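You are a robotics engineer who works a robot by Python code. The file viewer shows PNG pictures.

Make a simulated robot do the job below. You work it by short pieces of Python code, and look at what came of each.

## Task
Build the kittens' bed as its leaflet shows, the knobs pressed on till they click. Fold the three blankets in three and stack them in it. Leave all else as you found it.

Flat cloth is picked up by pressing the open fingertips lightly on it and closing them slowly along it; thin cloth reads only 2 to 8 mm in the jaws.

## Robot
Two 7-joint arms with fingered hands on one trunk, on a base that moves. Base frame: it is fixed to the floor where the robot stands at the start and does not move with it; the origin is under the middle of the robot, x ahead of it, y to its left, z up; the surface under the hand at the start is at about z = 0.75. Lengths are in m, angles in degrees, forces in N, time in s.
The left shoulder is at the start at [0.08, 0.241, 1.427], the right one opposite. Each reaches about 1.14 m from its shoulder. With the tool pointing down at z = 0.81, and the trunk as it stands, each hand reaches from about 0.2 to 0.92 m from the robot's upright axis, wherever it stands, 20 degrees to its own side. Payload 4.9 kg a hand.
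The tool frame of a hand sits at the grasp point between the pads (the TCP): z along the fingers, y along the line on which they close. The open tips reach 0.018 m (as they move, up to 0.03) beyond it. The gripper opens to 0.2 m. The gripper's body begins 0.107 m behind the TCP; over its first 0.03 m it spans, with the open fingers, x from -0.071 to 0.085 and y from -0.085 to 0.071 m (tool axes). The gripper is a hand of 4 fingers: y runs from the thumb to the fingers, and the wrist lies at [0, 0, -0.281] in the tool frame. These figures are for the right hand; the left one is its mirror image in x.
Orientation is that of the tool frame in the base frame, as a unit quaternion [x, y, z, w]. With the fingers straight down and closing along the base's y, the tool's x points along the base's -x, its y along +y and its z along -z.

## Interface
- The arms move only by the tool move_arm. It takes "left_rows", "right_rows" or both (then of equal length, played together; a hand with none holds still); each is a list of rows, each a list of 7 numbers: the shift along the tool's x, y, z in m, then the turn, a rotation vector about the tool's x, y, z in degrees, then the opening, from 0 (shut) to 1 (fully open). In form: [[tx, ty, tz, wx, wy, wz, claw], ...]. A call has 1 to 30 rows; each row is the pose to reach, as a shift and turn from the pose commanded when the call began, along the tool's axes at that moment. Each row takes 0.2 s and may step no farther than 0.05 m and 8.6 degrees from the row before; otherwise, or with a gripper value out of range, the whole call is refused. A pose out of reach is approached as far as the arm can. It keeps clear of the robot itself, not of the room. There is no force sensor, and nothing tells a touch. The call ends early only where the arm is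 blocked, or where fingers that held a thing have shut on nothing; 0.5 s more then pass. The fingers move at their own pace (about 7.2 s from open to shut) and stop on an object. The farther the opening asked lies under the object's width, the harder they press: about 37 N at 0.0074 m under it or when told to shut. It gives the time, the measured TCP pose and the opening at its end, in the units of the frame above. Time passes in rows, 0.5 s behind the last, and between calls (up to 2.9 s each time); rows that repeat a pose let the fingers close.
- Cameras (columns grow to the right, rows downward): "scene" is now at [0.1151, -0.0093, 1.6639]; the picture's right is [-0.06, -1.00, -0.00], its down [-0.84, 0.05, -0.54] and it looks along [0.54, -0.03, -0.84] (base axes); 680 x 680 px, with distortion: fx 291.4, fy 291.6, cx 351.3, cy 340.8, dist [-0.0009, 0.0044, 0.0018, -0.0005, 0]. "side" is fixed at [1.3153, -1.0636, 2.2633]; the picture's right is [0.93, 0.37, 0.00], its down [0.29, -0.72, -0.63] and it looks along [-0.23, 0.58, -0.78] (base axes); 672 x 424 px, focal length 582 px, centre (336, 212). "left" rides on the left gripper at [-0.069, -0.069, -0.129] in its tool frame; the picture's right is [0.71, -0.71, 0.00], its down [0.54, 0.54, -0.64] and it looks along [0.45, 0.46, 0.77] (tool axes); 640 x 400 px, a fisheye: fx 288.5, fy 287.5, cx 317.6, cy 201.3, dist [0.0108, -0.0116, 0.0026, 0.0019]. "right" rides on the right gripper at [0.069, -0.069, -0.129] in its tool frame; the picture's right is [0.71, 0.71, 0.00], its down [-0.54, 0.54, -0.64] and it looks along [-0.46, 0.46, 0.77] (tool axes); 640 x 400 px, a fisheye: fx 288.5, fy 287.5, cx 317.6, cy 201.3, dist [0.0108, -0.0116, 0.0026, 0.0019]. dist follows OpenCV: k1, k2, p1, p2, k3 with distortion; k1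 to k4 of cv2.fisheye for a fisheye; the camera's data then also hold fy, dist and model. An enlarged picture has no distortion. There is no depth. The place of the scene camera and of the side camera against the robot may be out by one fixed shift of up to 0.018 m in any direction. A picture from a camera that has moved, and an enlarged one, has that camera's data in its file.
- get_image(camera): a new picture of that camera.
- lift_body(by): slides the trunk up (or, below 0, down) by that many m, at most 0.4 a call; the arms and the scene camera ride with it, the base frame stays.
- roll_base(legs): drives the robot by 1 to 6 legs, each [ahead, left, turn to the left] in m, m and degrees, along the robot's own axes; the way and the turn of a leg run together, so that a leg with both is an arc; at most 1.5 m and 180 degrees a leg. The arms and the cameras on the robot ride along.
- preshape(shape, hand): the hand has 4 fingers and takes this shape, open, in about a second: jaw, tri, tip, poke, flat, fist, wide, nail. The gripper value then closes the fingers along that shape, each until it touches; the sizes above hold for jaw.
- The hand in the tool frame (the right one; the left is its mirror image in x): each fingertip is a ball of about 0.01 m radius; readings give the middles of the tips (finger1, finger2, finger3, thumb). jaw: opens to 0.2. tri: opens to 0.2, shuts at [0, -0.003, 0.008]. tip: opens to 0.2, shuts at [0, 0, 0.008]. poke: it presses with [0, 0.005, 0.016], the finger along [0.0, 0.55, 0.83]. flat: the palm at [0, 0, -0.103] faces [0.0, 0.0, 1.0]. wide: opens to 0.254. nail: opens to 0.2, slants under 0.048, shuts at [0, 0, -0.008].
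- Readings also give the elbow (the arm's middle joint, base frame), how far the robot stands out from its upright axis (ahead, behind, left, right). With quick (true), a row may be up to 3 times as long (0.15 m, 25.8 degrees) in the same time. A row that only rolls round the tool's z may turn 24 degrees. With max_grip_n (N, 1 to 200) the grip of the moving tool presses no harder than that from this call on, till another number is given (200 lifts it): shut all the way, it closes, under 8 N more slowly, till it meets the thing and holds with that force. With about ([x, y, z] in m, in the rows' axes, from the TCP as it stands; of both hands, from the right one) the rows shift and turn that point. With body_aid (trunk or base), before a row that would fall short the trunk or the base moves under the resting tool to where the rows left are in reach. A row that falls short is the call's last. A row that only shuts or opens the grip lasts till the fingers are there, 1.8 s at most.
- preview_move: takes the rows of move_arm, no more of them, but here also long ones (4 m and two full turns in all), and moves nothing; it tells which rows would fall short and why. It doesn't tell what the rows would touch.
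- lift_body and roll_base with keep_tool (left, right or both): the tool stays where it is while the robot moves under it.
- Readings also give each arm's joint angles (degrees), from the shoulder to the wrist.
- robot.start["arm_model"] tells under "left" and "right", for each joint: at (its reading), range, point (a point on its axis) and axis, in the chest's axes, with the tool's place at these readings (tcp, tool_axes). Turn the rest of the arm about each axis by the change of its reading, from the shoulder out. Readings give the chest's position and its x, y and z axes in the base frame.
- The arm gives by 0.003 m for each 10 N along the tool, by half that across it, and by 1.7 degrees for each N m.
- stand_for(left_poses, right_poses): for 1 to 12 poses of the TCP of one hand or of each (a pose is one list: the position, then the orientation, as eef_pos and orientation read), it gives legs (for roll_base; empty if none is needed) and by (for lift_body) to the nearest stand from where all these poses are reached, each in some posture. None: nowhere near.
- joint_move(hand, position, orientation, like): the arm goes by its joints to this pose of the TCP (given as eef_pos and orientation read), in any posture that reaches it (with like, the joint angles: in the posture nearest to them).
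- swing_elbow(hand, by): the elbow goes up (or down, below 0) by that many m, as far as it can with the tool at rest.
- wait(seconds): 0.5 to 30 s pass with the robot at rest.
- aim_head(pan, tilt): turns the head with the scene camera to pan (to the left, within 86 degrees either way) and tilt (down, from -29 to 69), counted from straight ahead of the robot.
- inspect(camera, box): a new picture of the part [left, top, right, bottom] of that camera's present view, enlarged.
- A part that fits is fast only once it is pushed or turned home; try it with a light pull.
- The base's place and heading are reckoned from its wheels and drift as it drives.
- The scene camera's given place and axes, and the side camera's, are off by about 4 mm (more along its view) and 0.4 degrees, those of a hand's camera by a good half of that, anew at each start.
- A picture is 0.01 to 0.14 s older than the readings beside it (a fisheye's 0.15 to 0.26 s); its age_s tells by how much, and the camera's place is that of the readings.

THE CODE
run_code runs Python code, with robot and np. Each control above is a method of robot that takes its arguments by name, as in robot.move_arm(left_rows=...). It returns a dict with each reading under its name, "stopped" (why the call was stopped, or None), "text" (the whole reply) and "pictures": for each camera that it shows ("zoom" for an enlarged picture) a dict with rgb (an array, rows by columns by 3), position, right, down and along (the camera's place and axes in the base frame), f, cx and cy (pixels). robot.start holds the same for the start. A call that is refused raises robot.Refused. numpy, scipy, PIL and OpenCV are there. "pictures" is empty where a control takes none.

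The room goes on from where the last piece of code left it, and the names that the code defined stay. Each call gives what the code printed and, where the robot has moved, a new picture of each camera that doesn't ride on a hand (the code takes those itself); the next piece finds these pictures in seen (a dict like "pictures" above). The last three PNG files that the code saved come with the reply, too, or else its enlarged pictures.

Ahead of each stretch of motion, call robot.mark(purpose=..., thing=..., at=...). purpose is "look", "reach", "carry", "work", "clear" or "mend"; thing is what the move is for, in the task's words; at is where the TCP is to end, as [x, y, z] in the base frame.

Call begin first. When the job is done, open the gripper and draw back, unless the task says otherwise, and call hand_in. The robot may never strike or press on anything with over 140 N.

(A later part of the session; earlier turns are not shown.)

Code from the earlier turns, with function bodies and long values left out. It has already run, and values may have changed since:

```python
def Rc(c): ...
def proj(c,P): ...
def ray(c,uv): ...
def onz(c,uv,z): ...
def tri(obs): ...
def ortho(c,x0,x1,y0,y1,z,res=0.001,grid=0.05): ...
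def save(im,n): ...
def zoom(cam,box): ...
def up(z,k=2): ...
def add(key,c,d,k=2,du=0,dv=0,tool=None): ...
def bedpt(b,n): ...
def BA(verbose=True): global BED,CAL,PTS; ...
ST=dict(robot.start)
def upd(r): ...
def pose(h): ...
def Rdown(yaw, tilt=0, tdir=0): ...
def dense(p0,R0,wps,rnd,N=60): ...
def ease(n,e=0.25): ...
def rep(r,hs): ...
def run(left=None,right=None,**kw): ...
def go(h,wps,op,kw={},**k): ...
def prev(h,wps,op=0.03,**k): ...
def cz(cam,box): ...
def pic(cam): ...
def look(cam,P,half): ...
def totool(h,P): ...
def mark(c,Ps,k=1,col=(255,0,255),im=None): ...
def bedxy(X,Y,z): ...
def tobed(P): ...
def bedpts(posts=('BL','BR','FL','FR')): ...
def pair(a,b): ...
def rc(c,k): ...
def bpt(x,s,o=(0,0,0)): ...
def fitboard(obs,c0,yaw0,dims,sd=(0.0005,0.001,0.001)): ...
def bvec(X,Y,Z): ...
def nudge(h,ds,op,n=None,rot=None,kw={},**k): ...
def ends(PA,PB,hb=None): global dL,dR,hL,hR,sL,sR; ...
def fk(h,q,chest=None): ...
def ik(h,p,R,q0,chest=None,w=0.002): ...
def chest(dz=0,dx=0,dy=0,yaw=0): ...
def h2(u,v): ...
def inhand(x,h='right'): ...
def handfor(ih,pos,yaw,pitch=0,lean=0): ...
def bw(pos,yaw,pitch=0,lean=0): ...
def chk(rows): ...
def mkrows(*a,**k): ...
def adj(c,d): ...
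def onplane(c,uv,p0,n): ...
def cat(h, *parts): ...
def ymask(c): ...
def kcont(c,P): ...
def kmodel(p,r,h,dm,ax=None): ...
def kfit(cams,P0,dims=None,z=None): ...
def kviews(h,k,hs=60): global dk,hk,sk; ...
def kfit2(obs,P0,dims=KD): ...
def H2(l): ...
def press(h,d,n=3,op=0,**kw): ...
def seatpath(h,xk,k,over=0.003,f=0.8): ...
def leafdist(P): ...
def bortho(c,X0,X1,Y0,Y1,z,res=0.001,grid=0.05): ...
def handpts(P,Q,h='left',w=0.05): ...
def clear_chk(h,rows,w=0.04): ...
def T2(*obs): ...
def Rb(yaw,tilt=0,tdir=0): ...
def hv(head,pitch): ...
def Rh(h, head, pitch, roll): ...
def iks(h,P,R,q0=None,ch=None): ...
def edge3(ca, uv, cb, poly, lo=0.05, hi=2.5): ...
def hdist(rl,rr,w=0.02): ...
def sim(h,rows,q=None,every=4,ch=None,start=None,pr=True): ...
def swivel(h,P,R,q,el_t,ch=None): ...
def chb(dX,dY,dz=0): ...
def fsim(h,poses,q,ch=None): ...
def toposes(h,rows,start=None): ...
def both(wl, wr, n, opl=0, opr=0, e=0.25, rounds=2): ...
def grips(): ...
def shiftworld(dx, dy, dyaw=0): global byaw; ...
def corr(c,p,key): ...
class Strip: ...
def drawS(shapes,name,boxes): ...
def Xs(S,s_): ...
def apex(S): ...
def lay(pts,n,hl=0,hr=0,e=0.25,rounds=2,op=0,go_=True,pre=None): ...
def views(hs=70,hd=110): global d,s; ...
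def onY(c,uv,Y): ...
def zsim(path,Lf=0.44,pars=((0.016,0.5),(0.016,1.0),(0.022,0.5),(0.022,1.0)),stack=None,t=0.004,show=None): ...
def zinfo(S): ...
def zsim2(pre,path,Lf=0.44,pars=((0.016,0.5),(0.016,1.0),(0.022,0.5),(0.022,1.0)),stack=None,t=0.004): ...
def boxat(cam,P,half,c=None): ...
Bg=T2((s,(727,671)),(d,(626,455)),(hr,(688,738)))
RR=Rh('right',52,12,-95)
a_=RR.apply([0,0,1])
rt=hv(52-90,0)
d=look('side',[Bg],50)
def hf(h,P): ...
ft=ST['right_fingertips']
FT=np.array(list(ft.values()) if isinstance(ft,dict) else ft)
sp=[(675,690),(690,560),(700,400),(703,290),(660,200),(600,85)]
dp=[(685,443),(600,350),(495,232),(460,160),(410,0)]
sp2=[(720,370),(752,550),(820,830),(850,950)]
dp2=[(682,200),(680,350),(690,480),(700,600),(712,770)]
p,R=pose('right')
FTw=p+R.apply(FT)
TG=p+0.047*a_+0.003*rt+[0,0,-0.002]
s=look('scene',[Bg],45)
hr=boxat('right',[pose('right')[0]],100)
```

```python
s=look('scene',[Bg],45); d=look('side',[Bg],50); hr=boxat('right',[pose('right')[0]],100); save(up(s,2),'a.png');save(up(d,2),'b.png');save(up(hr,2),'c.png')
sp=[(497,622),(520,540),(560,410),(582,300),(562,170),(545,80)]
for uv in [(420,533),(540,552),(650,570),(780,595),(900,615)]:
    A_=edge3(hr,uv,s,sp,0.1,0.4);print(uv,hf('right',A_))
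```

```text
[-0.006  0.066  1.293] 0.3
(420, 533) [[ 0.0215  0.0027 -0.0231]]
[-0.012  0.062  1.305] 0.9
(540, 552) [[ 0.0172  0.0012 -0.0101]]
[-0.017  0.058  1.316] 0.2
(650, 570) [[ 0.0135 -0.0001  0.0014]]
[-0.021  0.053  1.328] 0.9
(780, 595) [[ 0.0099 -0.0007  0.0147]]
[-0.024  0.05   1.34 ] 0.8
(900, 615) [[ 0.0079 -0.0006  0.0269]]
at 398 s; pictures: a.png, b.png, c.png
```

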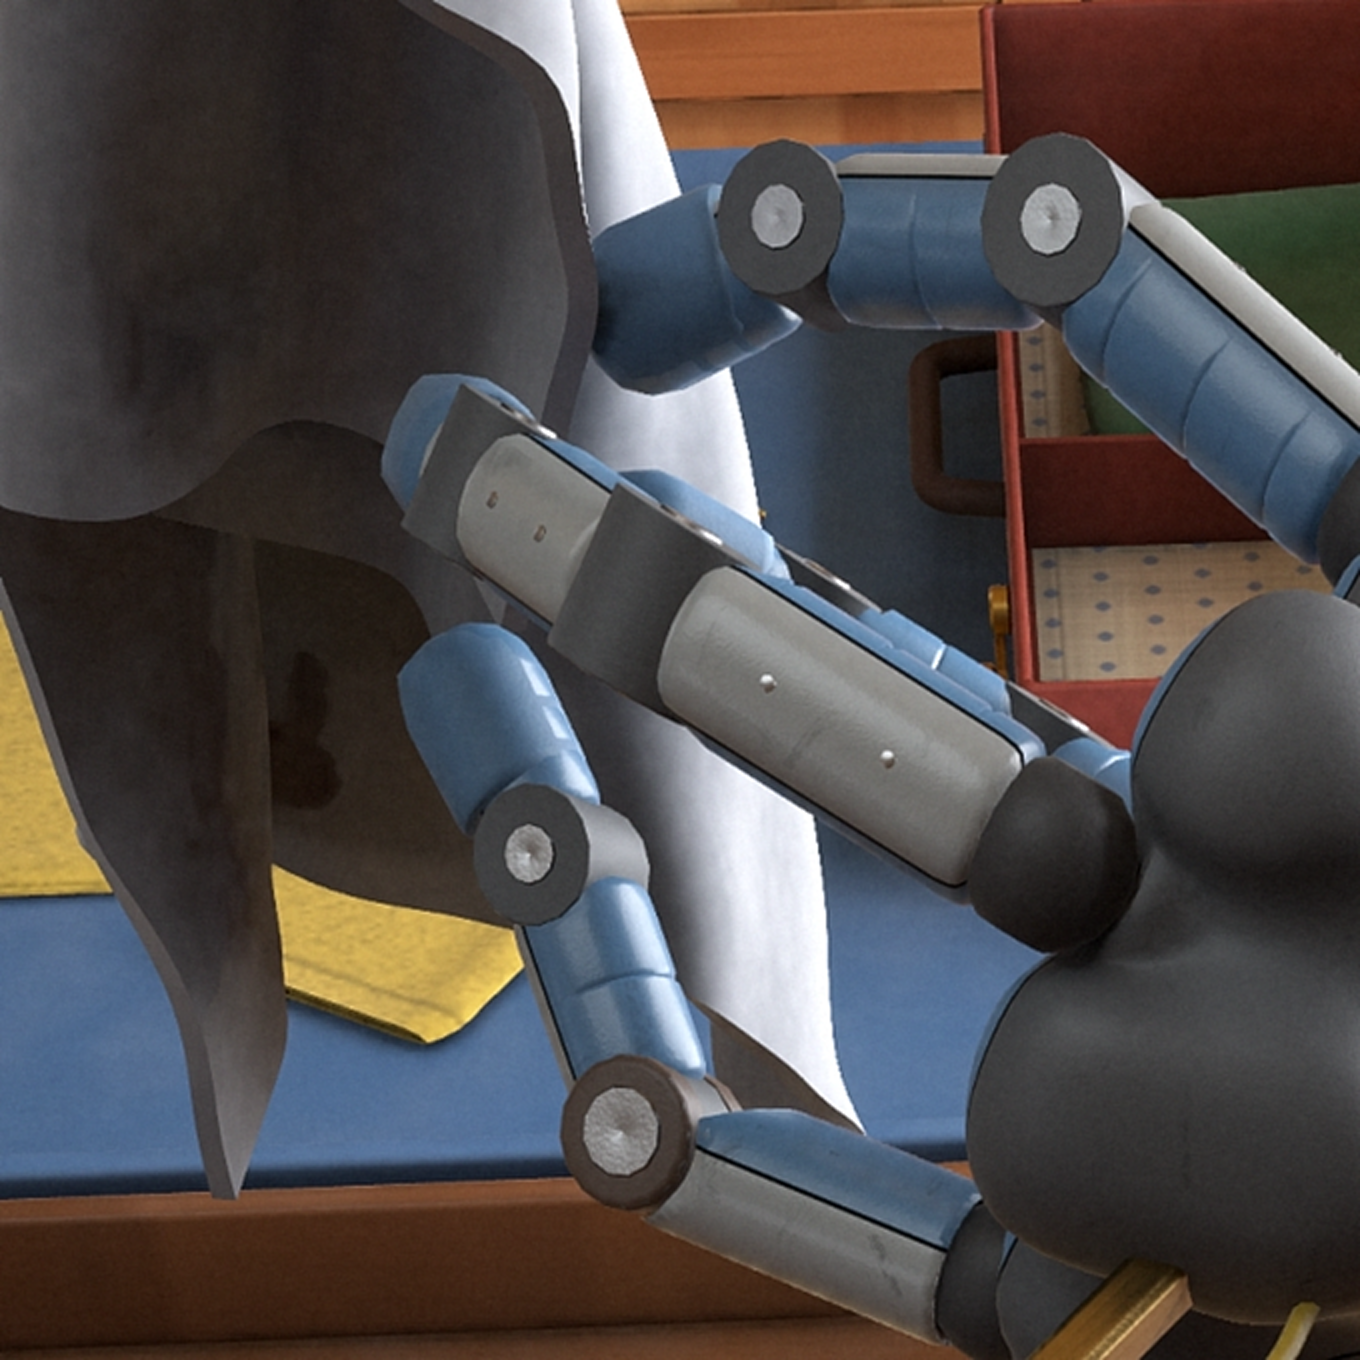

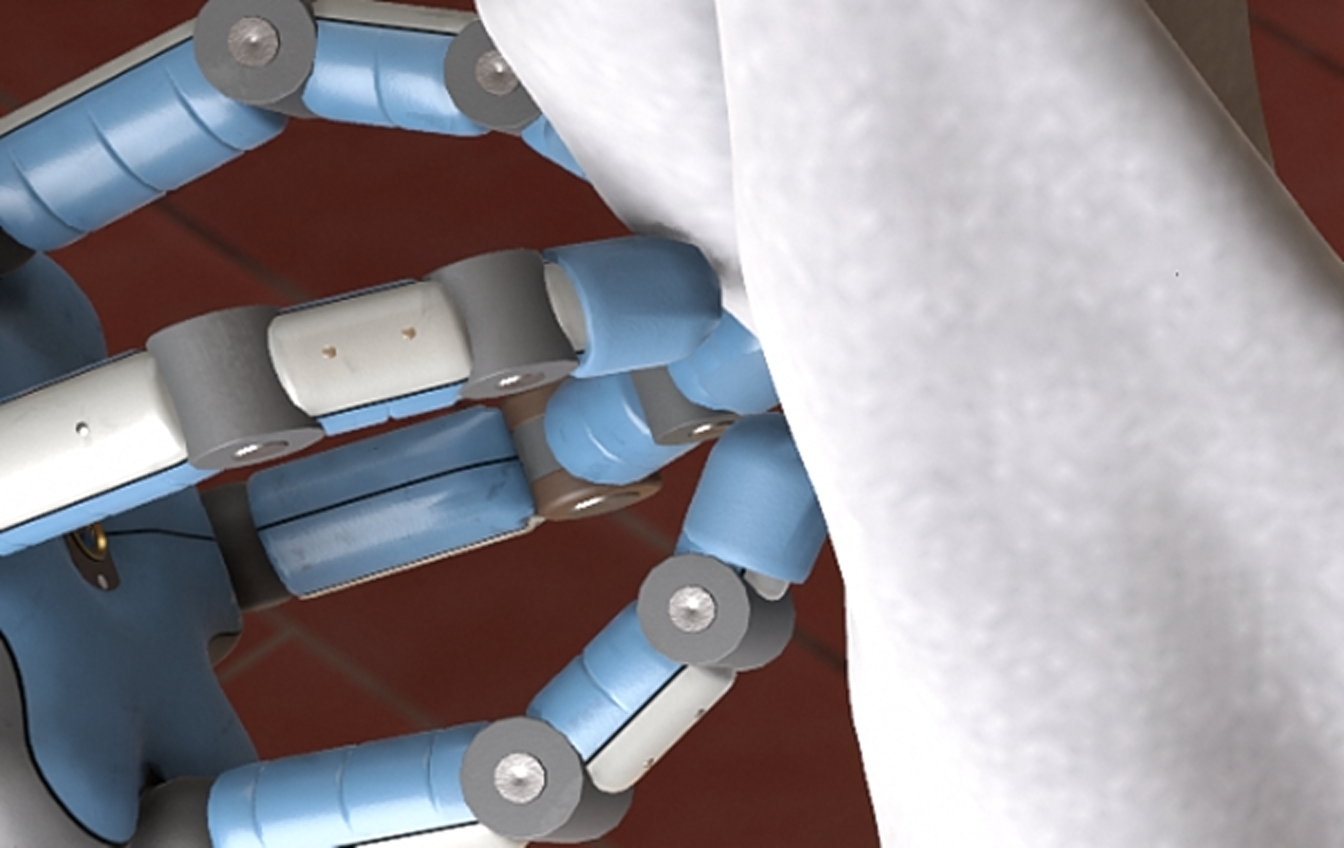

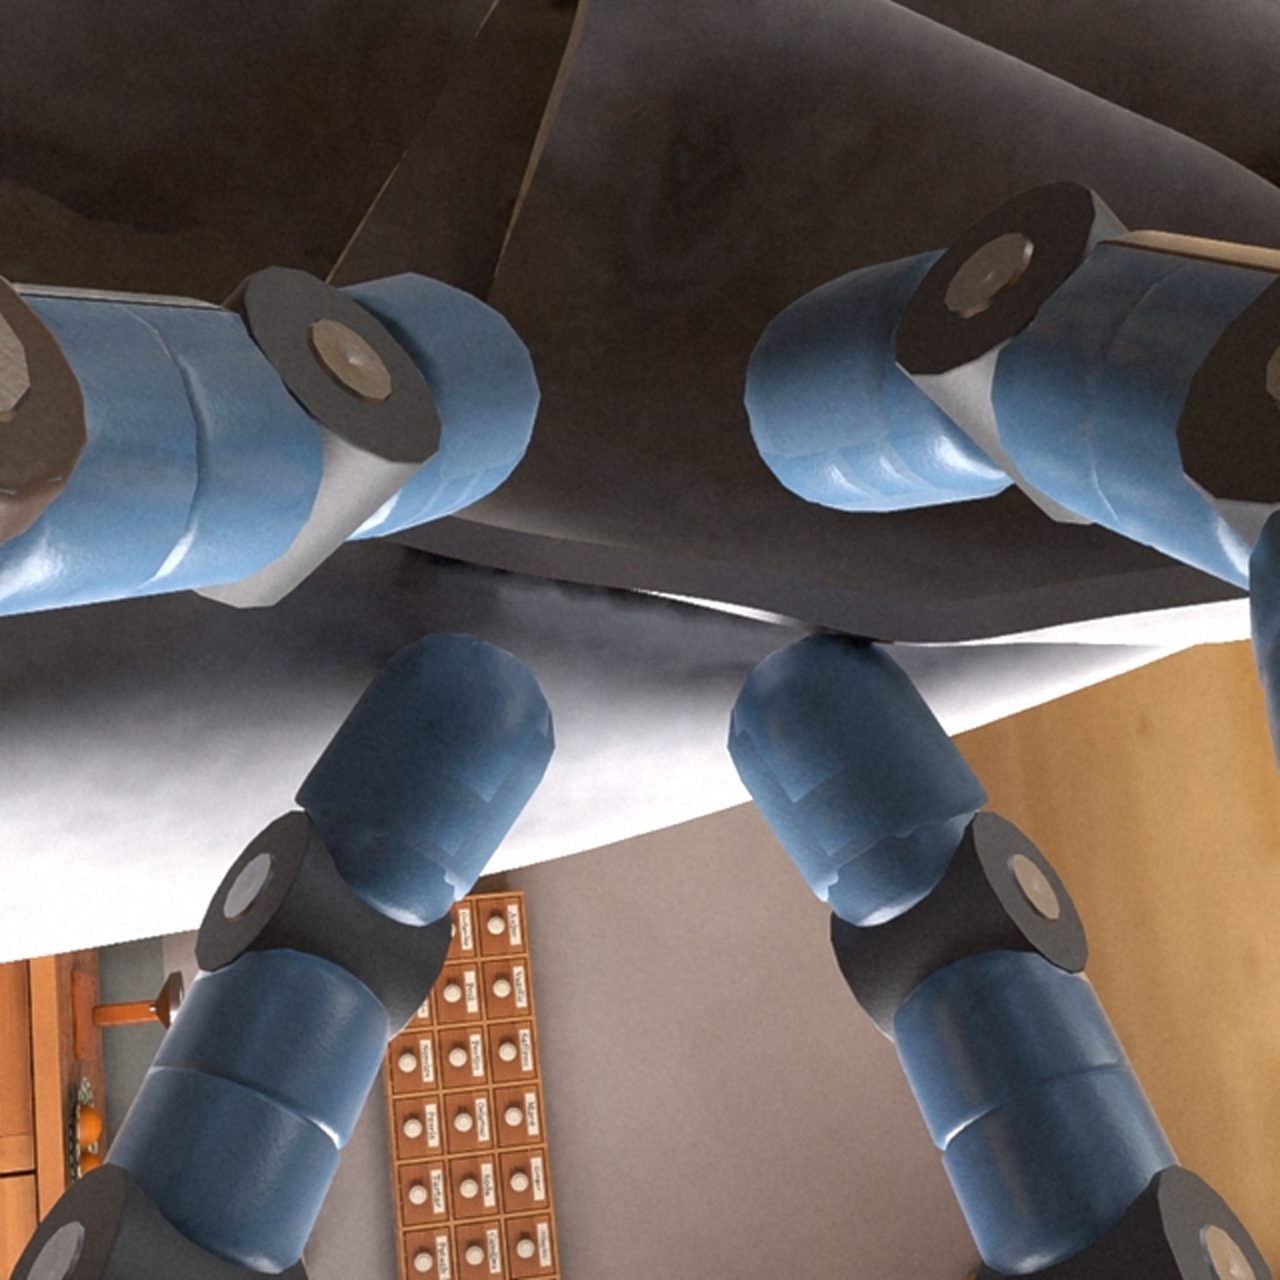

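```python
p,R=pose('right')
TG=p-0.016*rt+0.004*a_+[0,0,0.002]
r=go('right',[(TG,RR)],0.034,n=5,e=0.2)
s=look('scene',[Bg],45); d=look('side',[Bg],50); hr=boxat('right',[pose('right')[0]],100); save(up(s,2),'a.png');save(up(d,2),'b.png');save(up(hr,2),'c.png')
```

```text
t 399.5 stopped None
right [ 0.4046 -0.3389  1.3143] yaw -157.16 z [0.785 0.584 0.205] w 0.0339 J [50.5, 41.7, -82.3, 116.2, 44.2, -12.0, 41.6] el [-0.149, -0.713, 1.116]
at 400 s; pictures: scene, side, a.png, b.png, c.png
```

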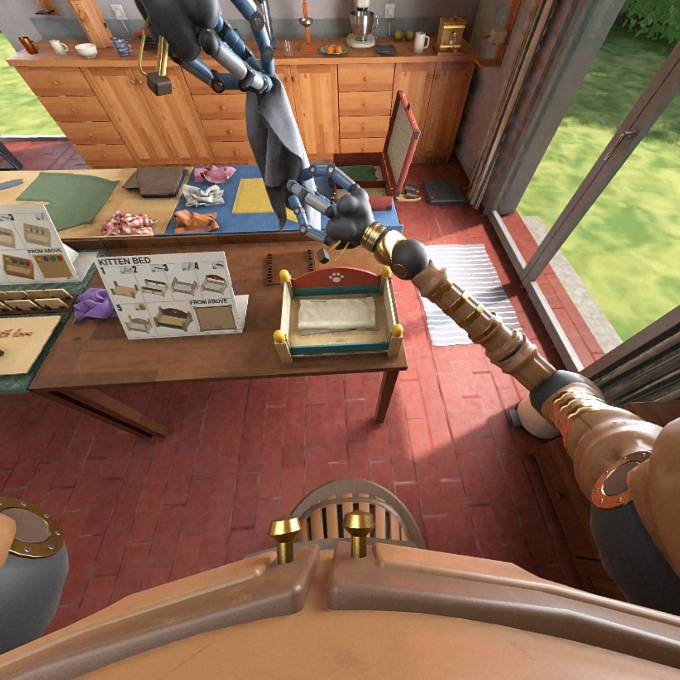

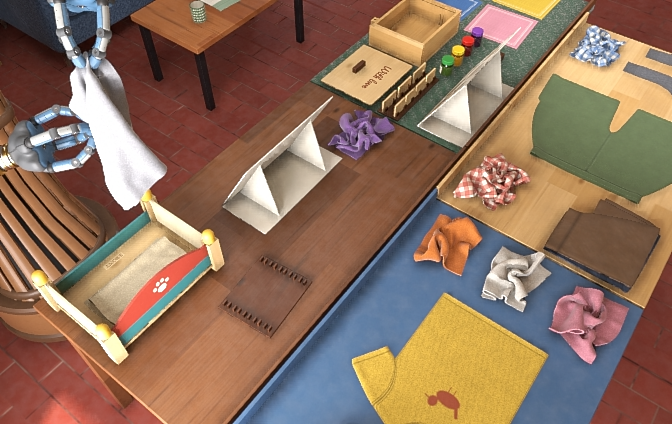

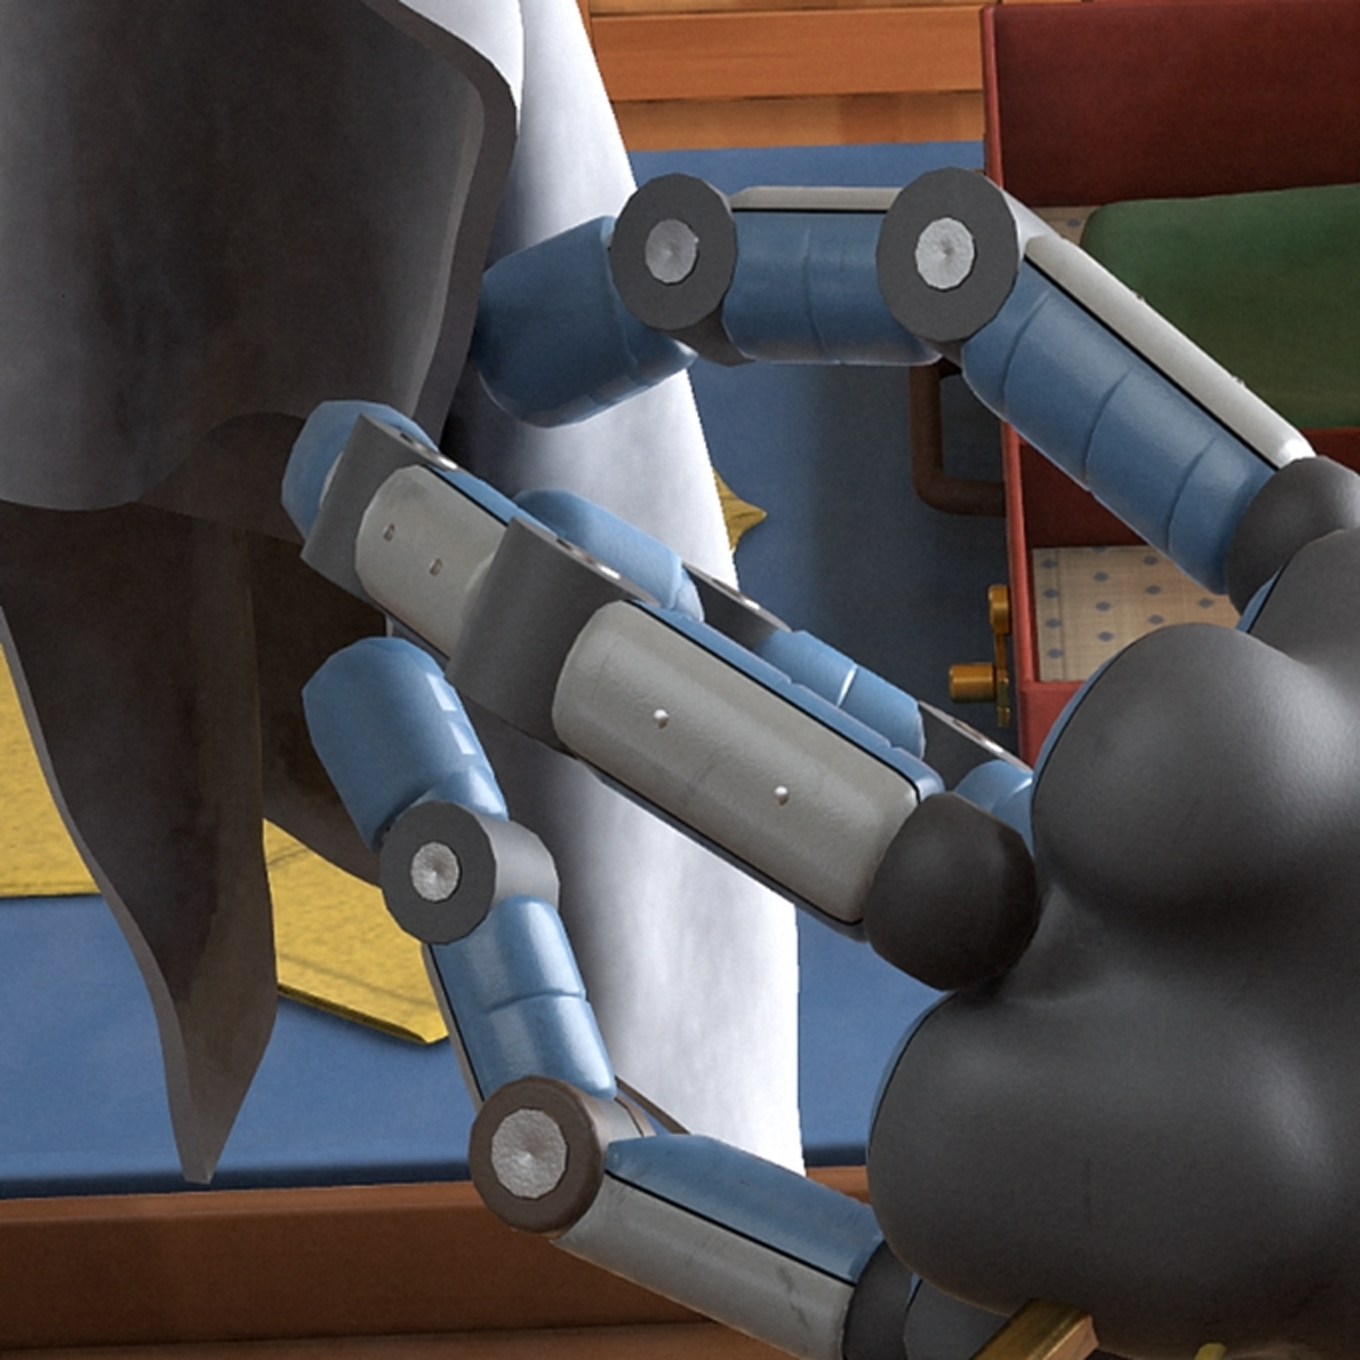

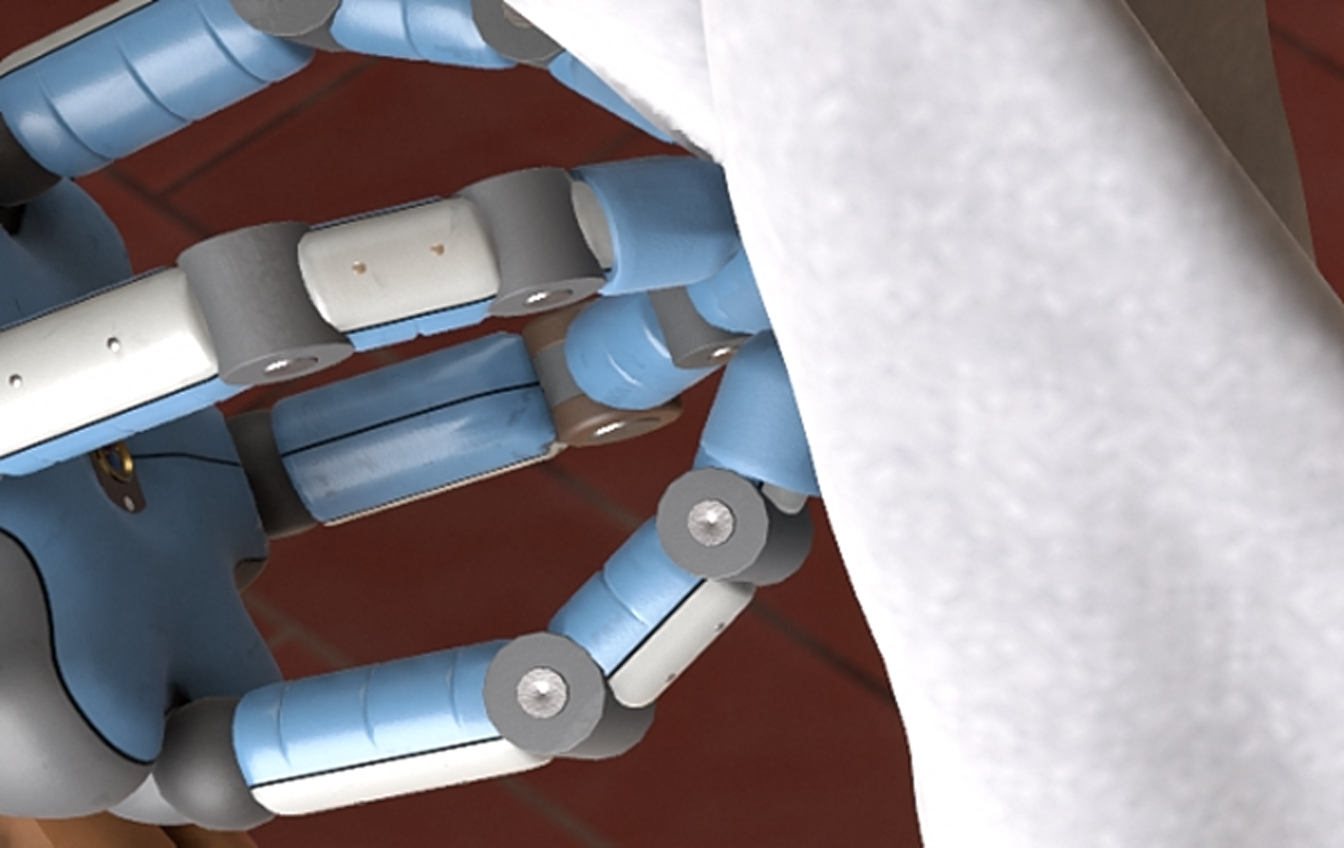

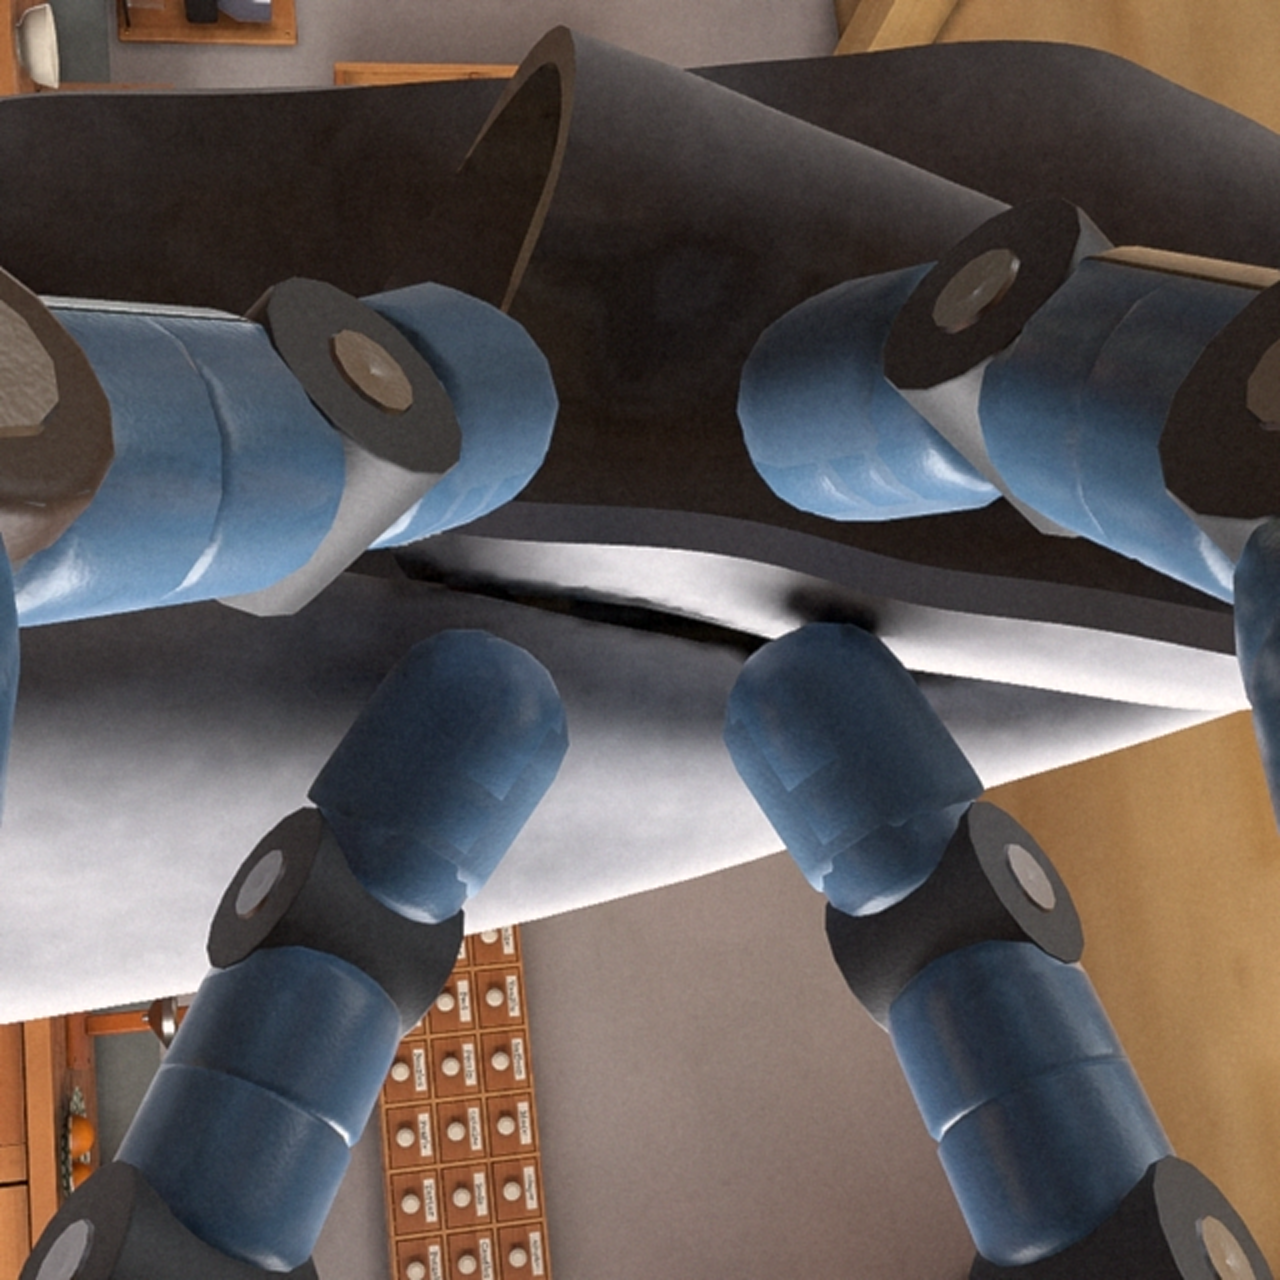

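```python
RR=Rh('right',33,8,-92);a_=RR.apply([0,0,1]);rt=hv(33-90,0)
Pe=bedxy(-0.035,0.036,1.312)
TGf=Pe+(0.021-0.008)*a_
p,R=pose('right')
P1=TGf-0.055*a_
robot.mark(purpose='mend',thing='corner of the gray blanket',at=[float(x) for x in P1])
rows=mkrows('right',[(p-0.04*R.apply([0,0,1]),R),(P1,RR)],lambda s_:0.034+0.022*s_,n=10,rnd=0.015);chk(rows)
r=run(right=rows)
robot.wait(seconds=1.5)
s=look('scene',[Bg],45); d=look('side',[Bg],50); hr=boxat('right',[pose('right')[0]+0.02*a_],100); save(up(s,2),'a.png');save(up(d,2),'b.png');save(up(hr,2),'c.png')
```

```text
step 0.016 3.6
t 402.9 stopped None
right [ 0.359  -0.3758  1.3063] yaw -170.80 z [0.942 0.303 0.141] w 0.0552 J [52.7, 14.7, -74.1, 130.3, 17.3, -34.4, 44.3] el [-0.227, -0.556, 1.017]
at 404 s; pictures: scene, side, a.png, b.png, c.png
```

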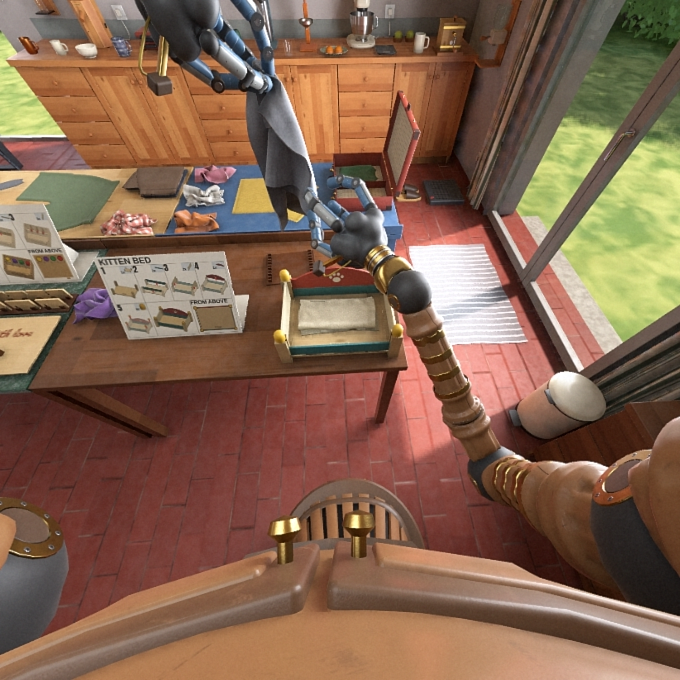

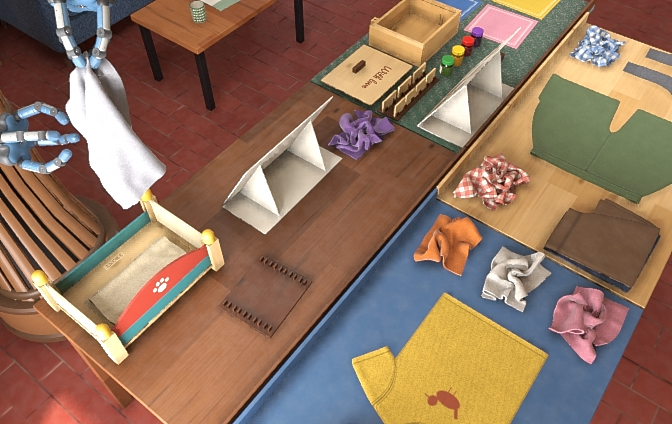

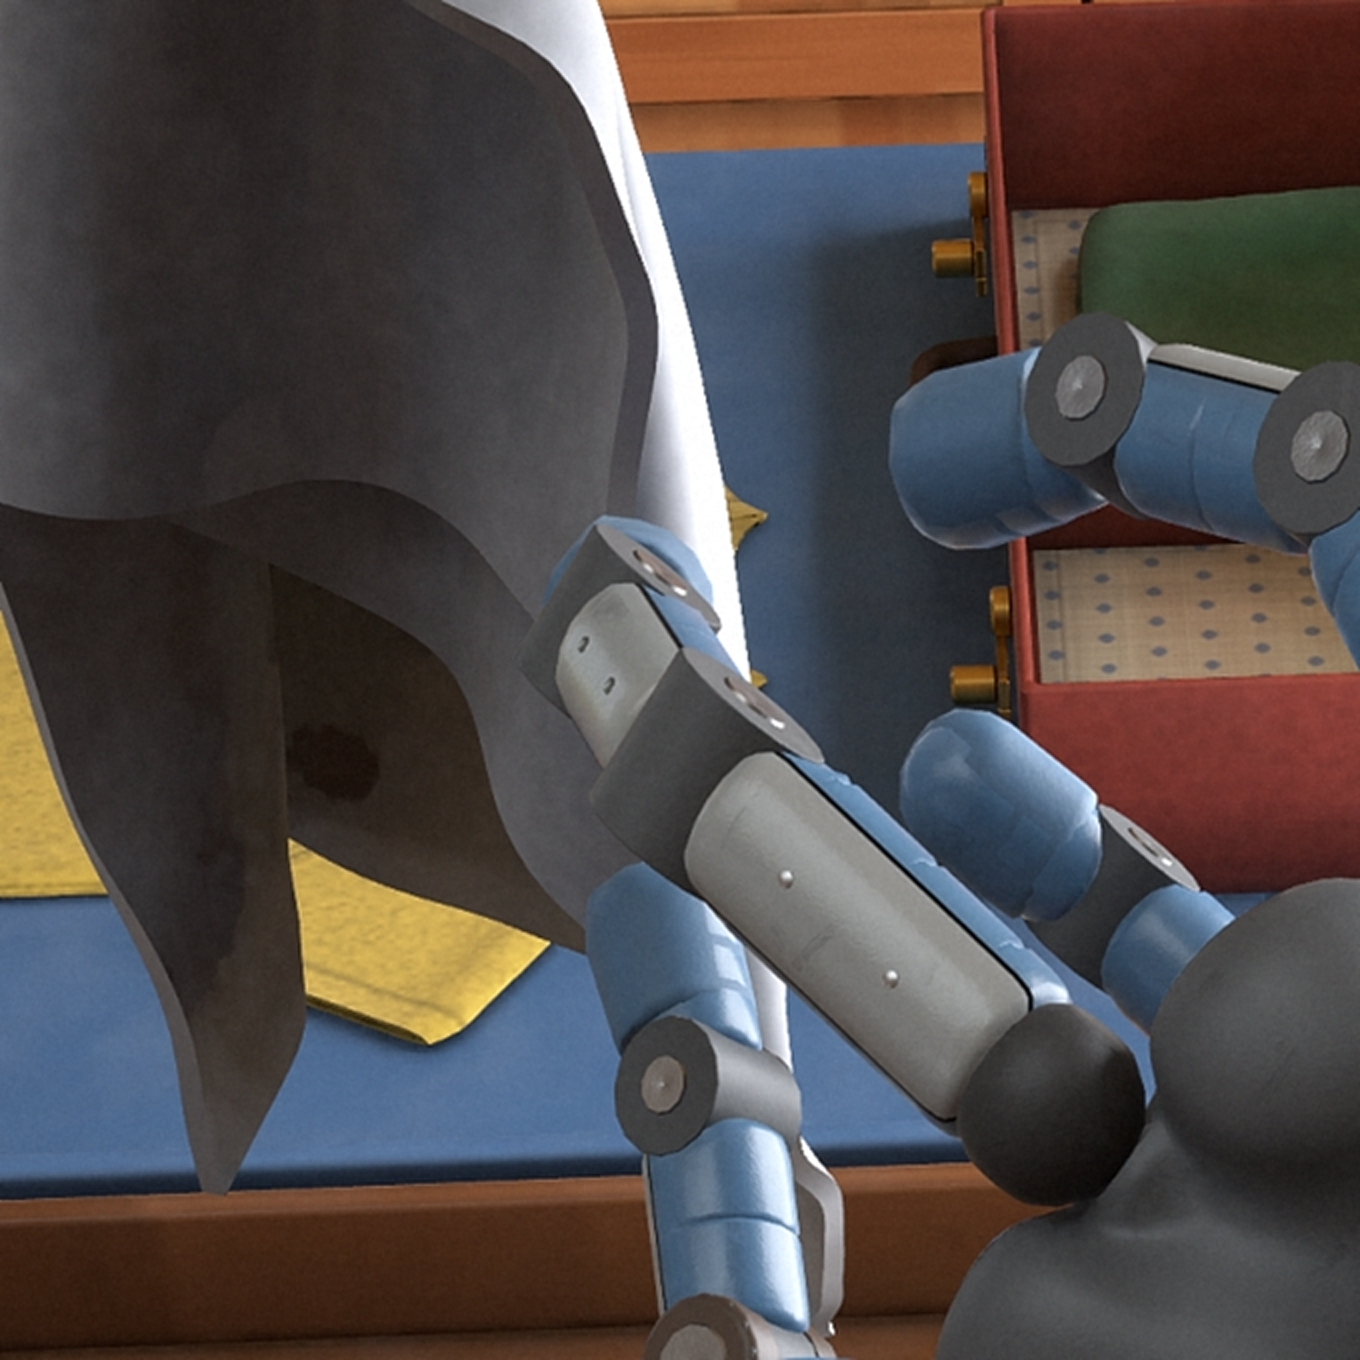

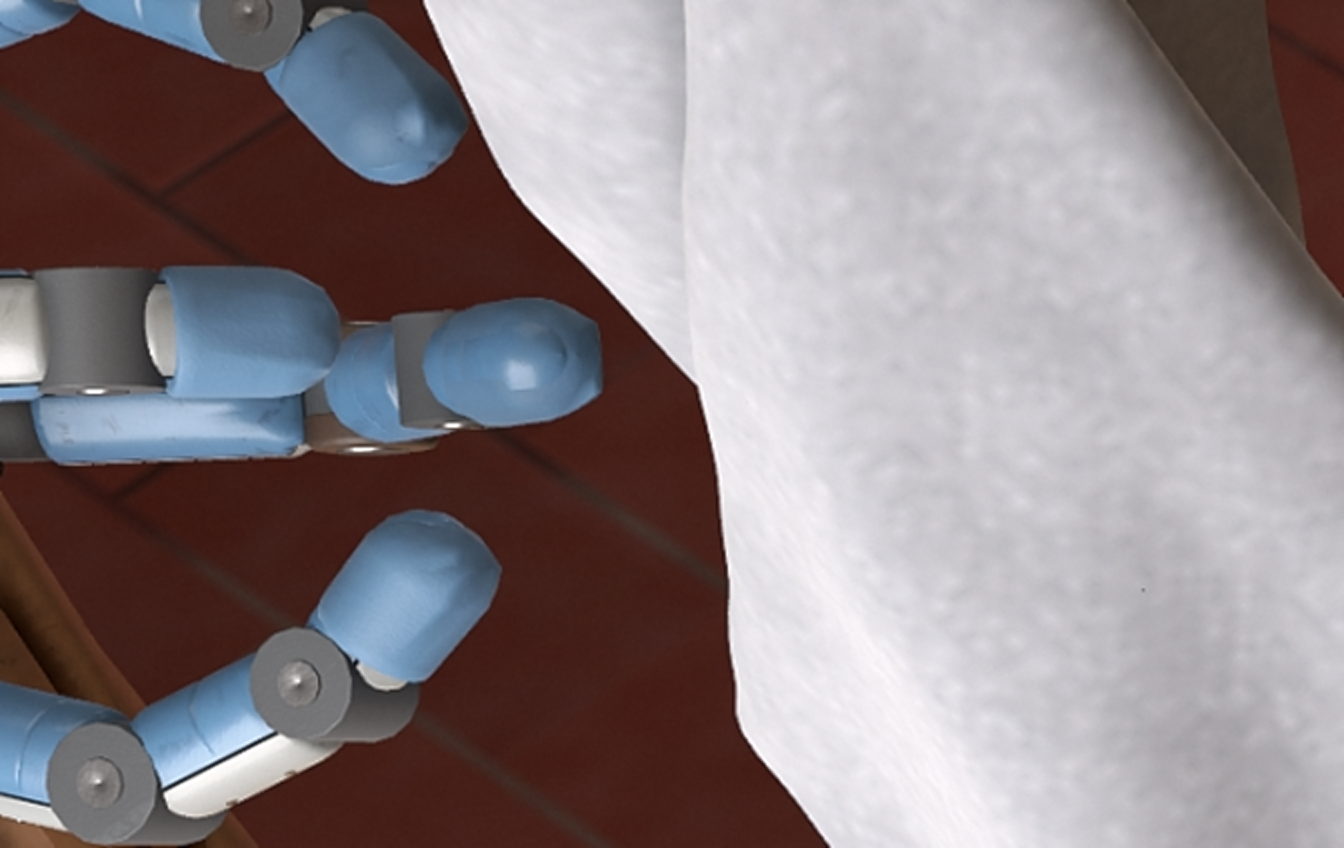

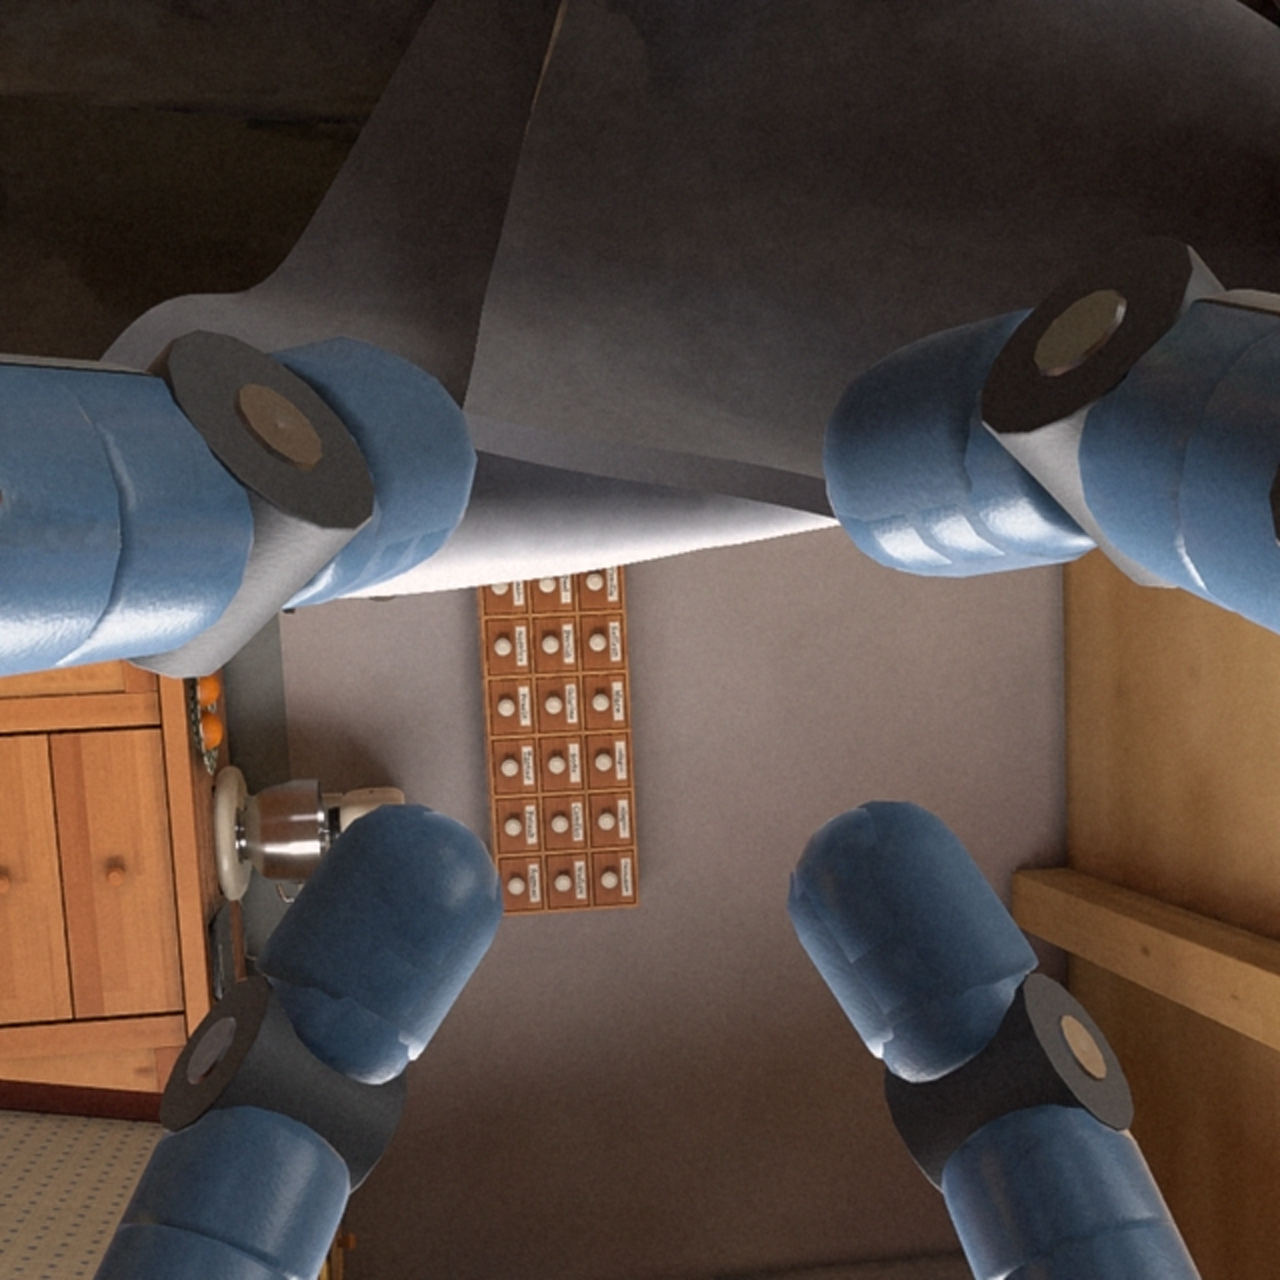

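```python
sp=[(590,690),(622,510),(642,320),(605,190),(560,90)];dp=[(740,430),(697,386),(610,285),(525,203),(480,125),(425,0)]
for uv in [(470,432),(560,445),(650,460),(740,477),(820,495)]:
    A_=edge3(hr,uv,s,sp,0.1,0.4);B_=edge3(hr,uv,d,dp,0.1,0.4);print(uv,hf('right',A_),hf('right',B_))
sp2=[(640,200),(700,380),(730,520),(750,690),(790,1000)];dp2=[(688,0),(684,200),(697,386),(718,480),(738,715)]
for uv in [(350,598),(480,584),(620,565),(740,542)]:
    A_=edge3(hr,uv,s,sp2,0.1,0.4);B_=edge3(hr,uv,d,dp2,0.1,0.4);print('fold',uv,hf('right',A_),hf('right',B_))
sp3=[(590,690),(530,610),(470,540),(400,490),(330,480),(230,500),(100,520)]
for uv in [(480,330),(500,220),(530,110),(560,10)]:
    A_=edge3(hr,uv,s,sp3,0.1,0.4);print('long',hf('right',A_))
```

```text
[-0.025  0.053  1.293] 0.7
[-0.042  0.051  1.293] 0.6
(470, 432) [[ 0.0565 -0.0091 -0.021 ]] [[ 0.0404 -0.0171 -0.0196]]
[-0.031  0.05   1.304] 0.8
[-0.043  0.049  1.303] 0.6
(560, 445) [[ 0.0512 -0.0105 -0.0099]] [[ 0.04   -0.0161 -0.0095]]
[-0.035  0.048  1.314] 0.7
[-0.045  0.047  1.312] 0.7
(650, 460) [[ 0.0479 -0.0106  0.0009]] [[ 0.0386 -0.0153  0.0006]]
[0.029 0.051 1.338] 0.4
[-0.048  0.044  1.322] 1.0
(740, 477) [[0.1065 0.0215 0.0167]] [[ 0.0365 -0.0147  0.0106]]
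[-0.002  0.046  1.343] 0.3
[-0.049  0.042  1.331] 0.5
(820, 495) [[0.0779 0.0091 0.0257]] [[ 0.0354 -0.0134  0.0196]]
[0.027 0.035 1.276] 0.3
[-0.013  0.034  1.277] 1.3
fold (350, 598) [[ 0.0871  0.0341 -0.0429]] [[ 0.0535  0.0132 -0.0369]]
[0.022 0.036 1.296] 0.4
[-0.007  0.035  1.294] 0.3
fold (480, 584) [[ 0.0866  0.0305 -0.023 ]] [[ 0.0615  0.0153 -0.0208]]
[0.012 0.038 1.316] 0.5
[-0.004  0.037  1.314] 0.6
fold (620, 565) [[ 0.0817  0.0236 -0.0019]] [[ 0.0675  0.0152 -0.0021]]
[0.003 0.04  1.332] 1.0
[-0.     0.04   1.331] 1.0
fold (740, 542) [[0.0782 0.0171 0.0151]] [[0.0748 0.0151 0.0148]]
[-0.015  0.067  1.296] 0.5
long [[ 0.0721 -0.0155 -0.0208]]
[0.004 0.085 1.3  ] 0.2
long [[ 0.0982 -0.0203 -0.0199]]
[-0.003  0.097  1.305] 0.6
long [[ 0.1003 -0.0343 -0.0158]]
[-0.012  0.106  1.308] 0.6
long [[ 0.0977 -0.0473 -0.0118]]
at 404 s; pictures: none, as the robot has not moved
```

```python
p,R=pose('right');upv=np.cross(rt,a_)
TG=p+0.050*a_-0.0135*rt+0.005*upv
rows=mkrows('right',[(p+0.012*a_-0.0135*rt+0.004*upv,RR),(TG,RR)],0.052,n=9,e=0.3,rnd=0.006)
Q,E=fsim('right',toposes('right',rows),ST['right_joint angles']);print(E,Q[-1].round())
robot.mark(purpose='reach',thing='corner of the gray blanket',at=[float(x) for x in TG])
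r=run(right=rows)
s=look('scene',[Bg],45); d=look('side',[Bg],50); hr=boxat('right',[pose('right')[0]],100); save(up(s,2),'a.png');save(up(d,2),'b.png');save(up(hr,2),'c.png')
```

```text
7.194480940250374e-07 [ 37.  21. -64. 124.   9. -34.  56.]
t 406.7 stopped None
right [ 0.4005 -0.3476  1.3182] yaw -170.85 z [0.942 0.304 0.142] w 0.0526 J [36.9, 20.9, -63.8, 125.1, 8.1, -34.5, 55.7] el [-0.173, -0.572, 1.033]
at 408 s; pictures: scene, side, a.png, b.png, c.png
```

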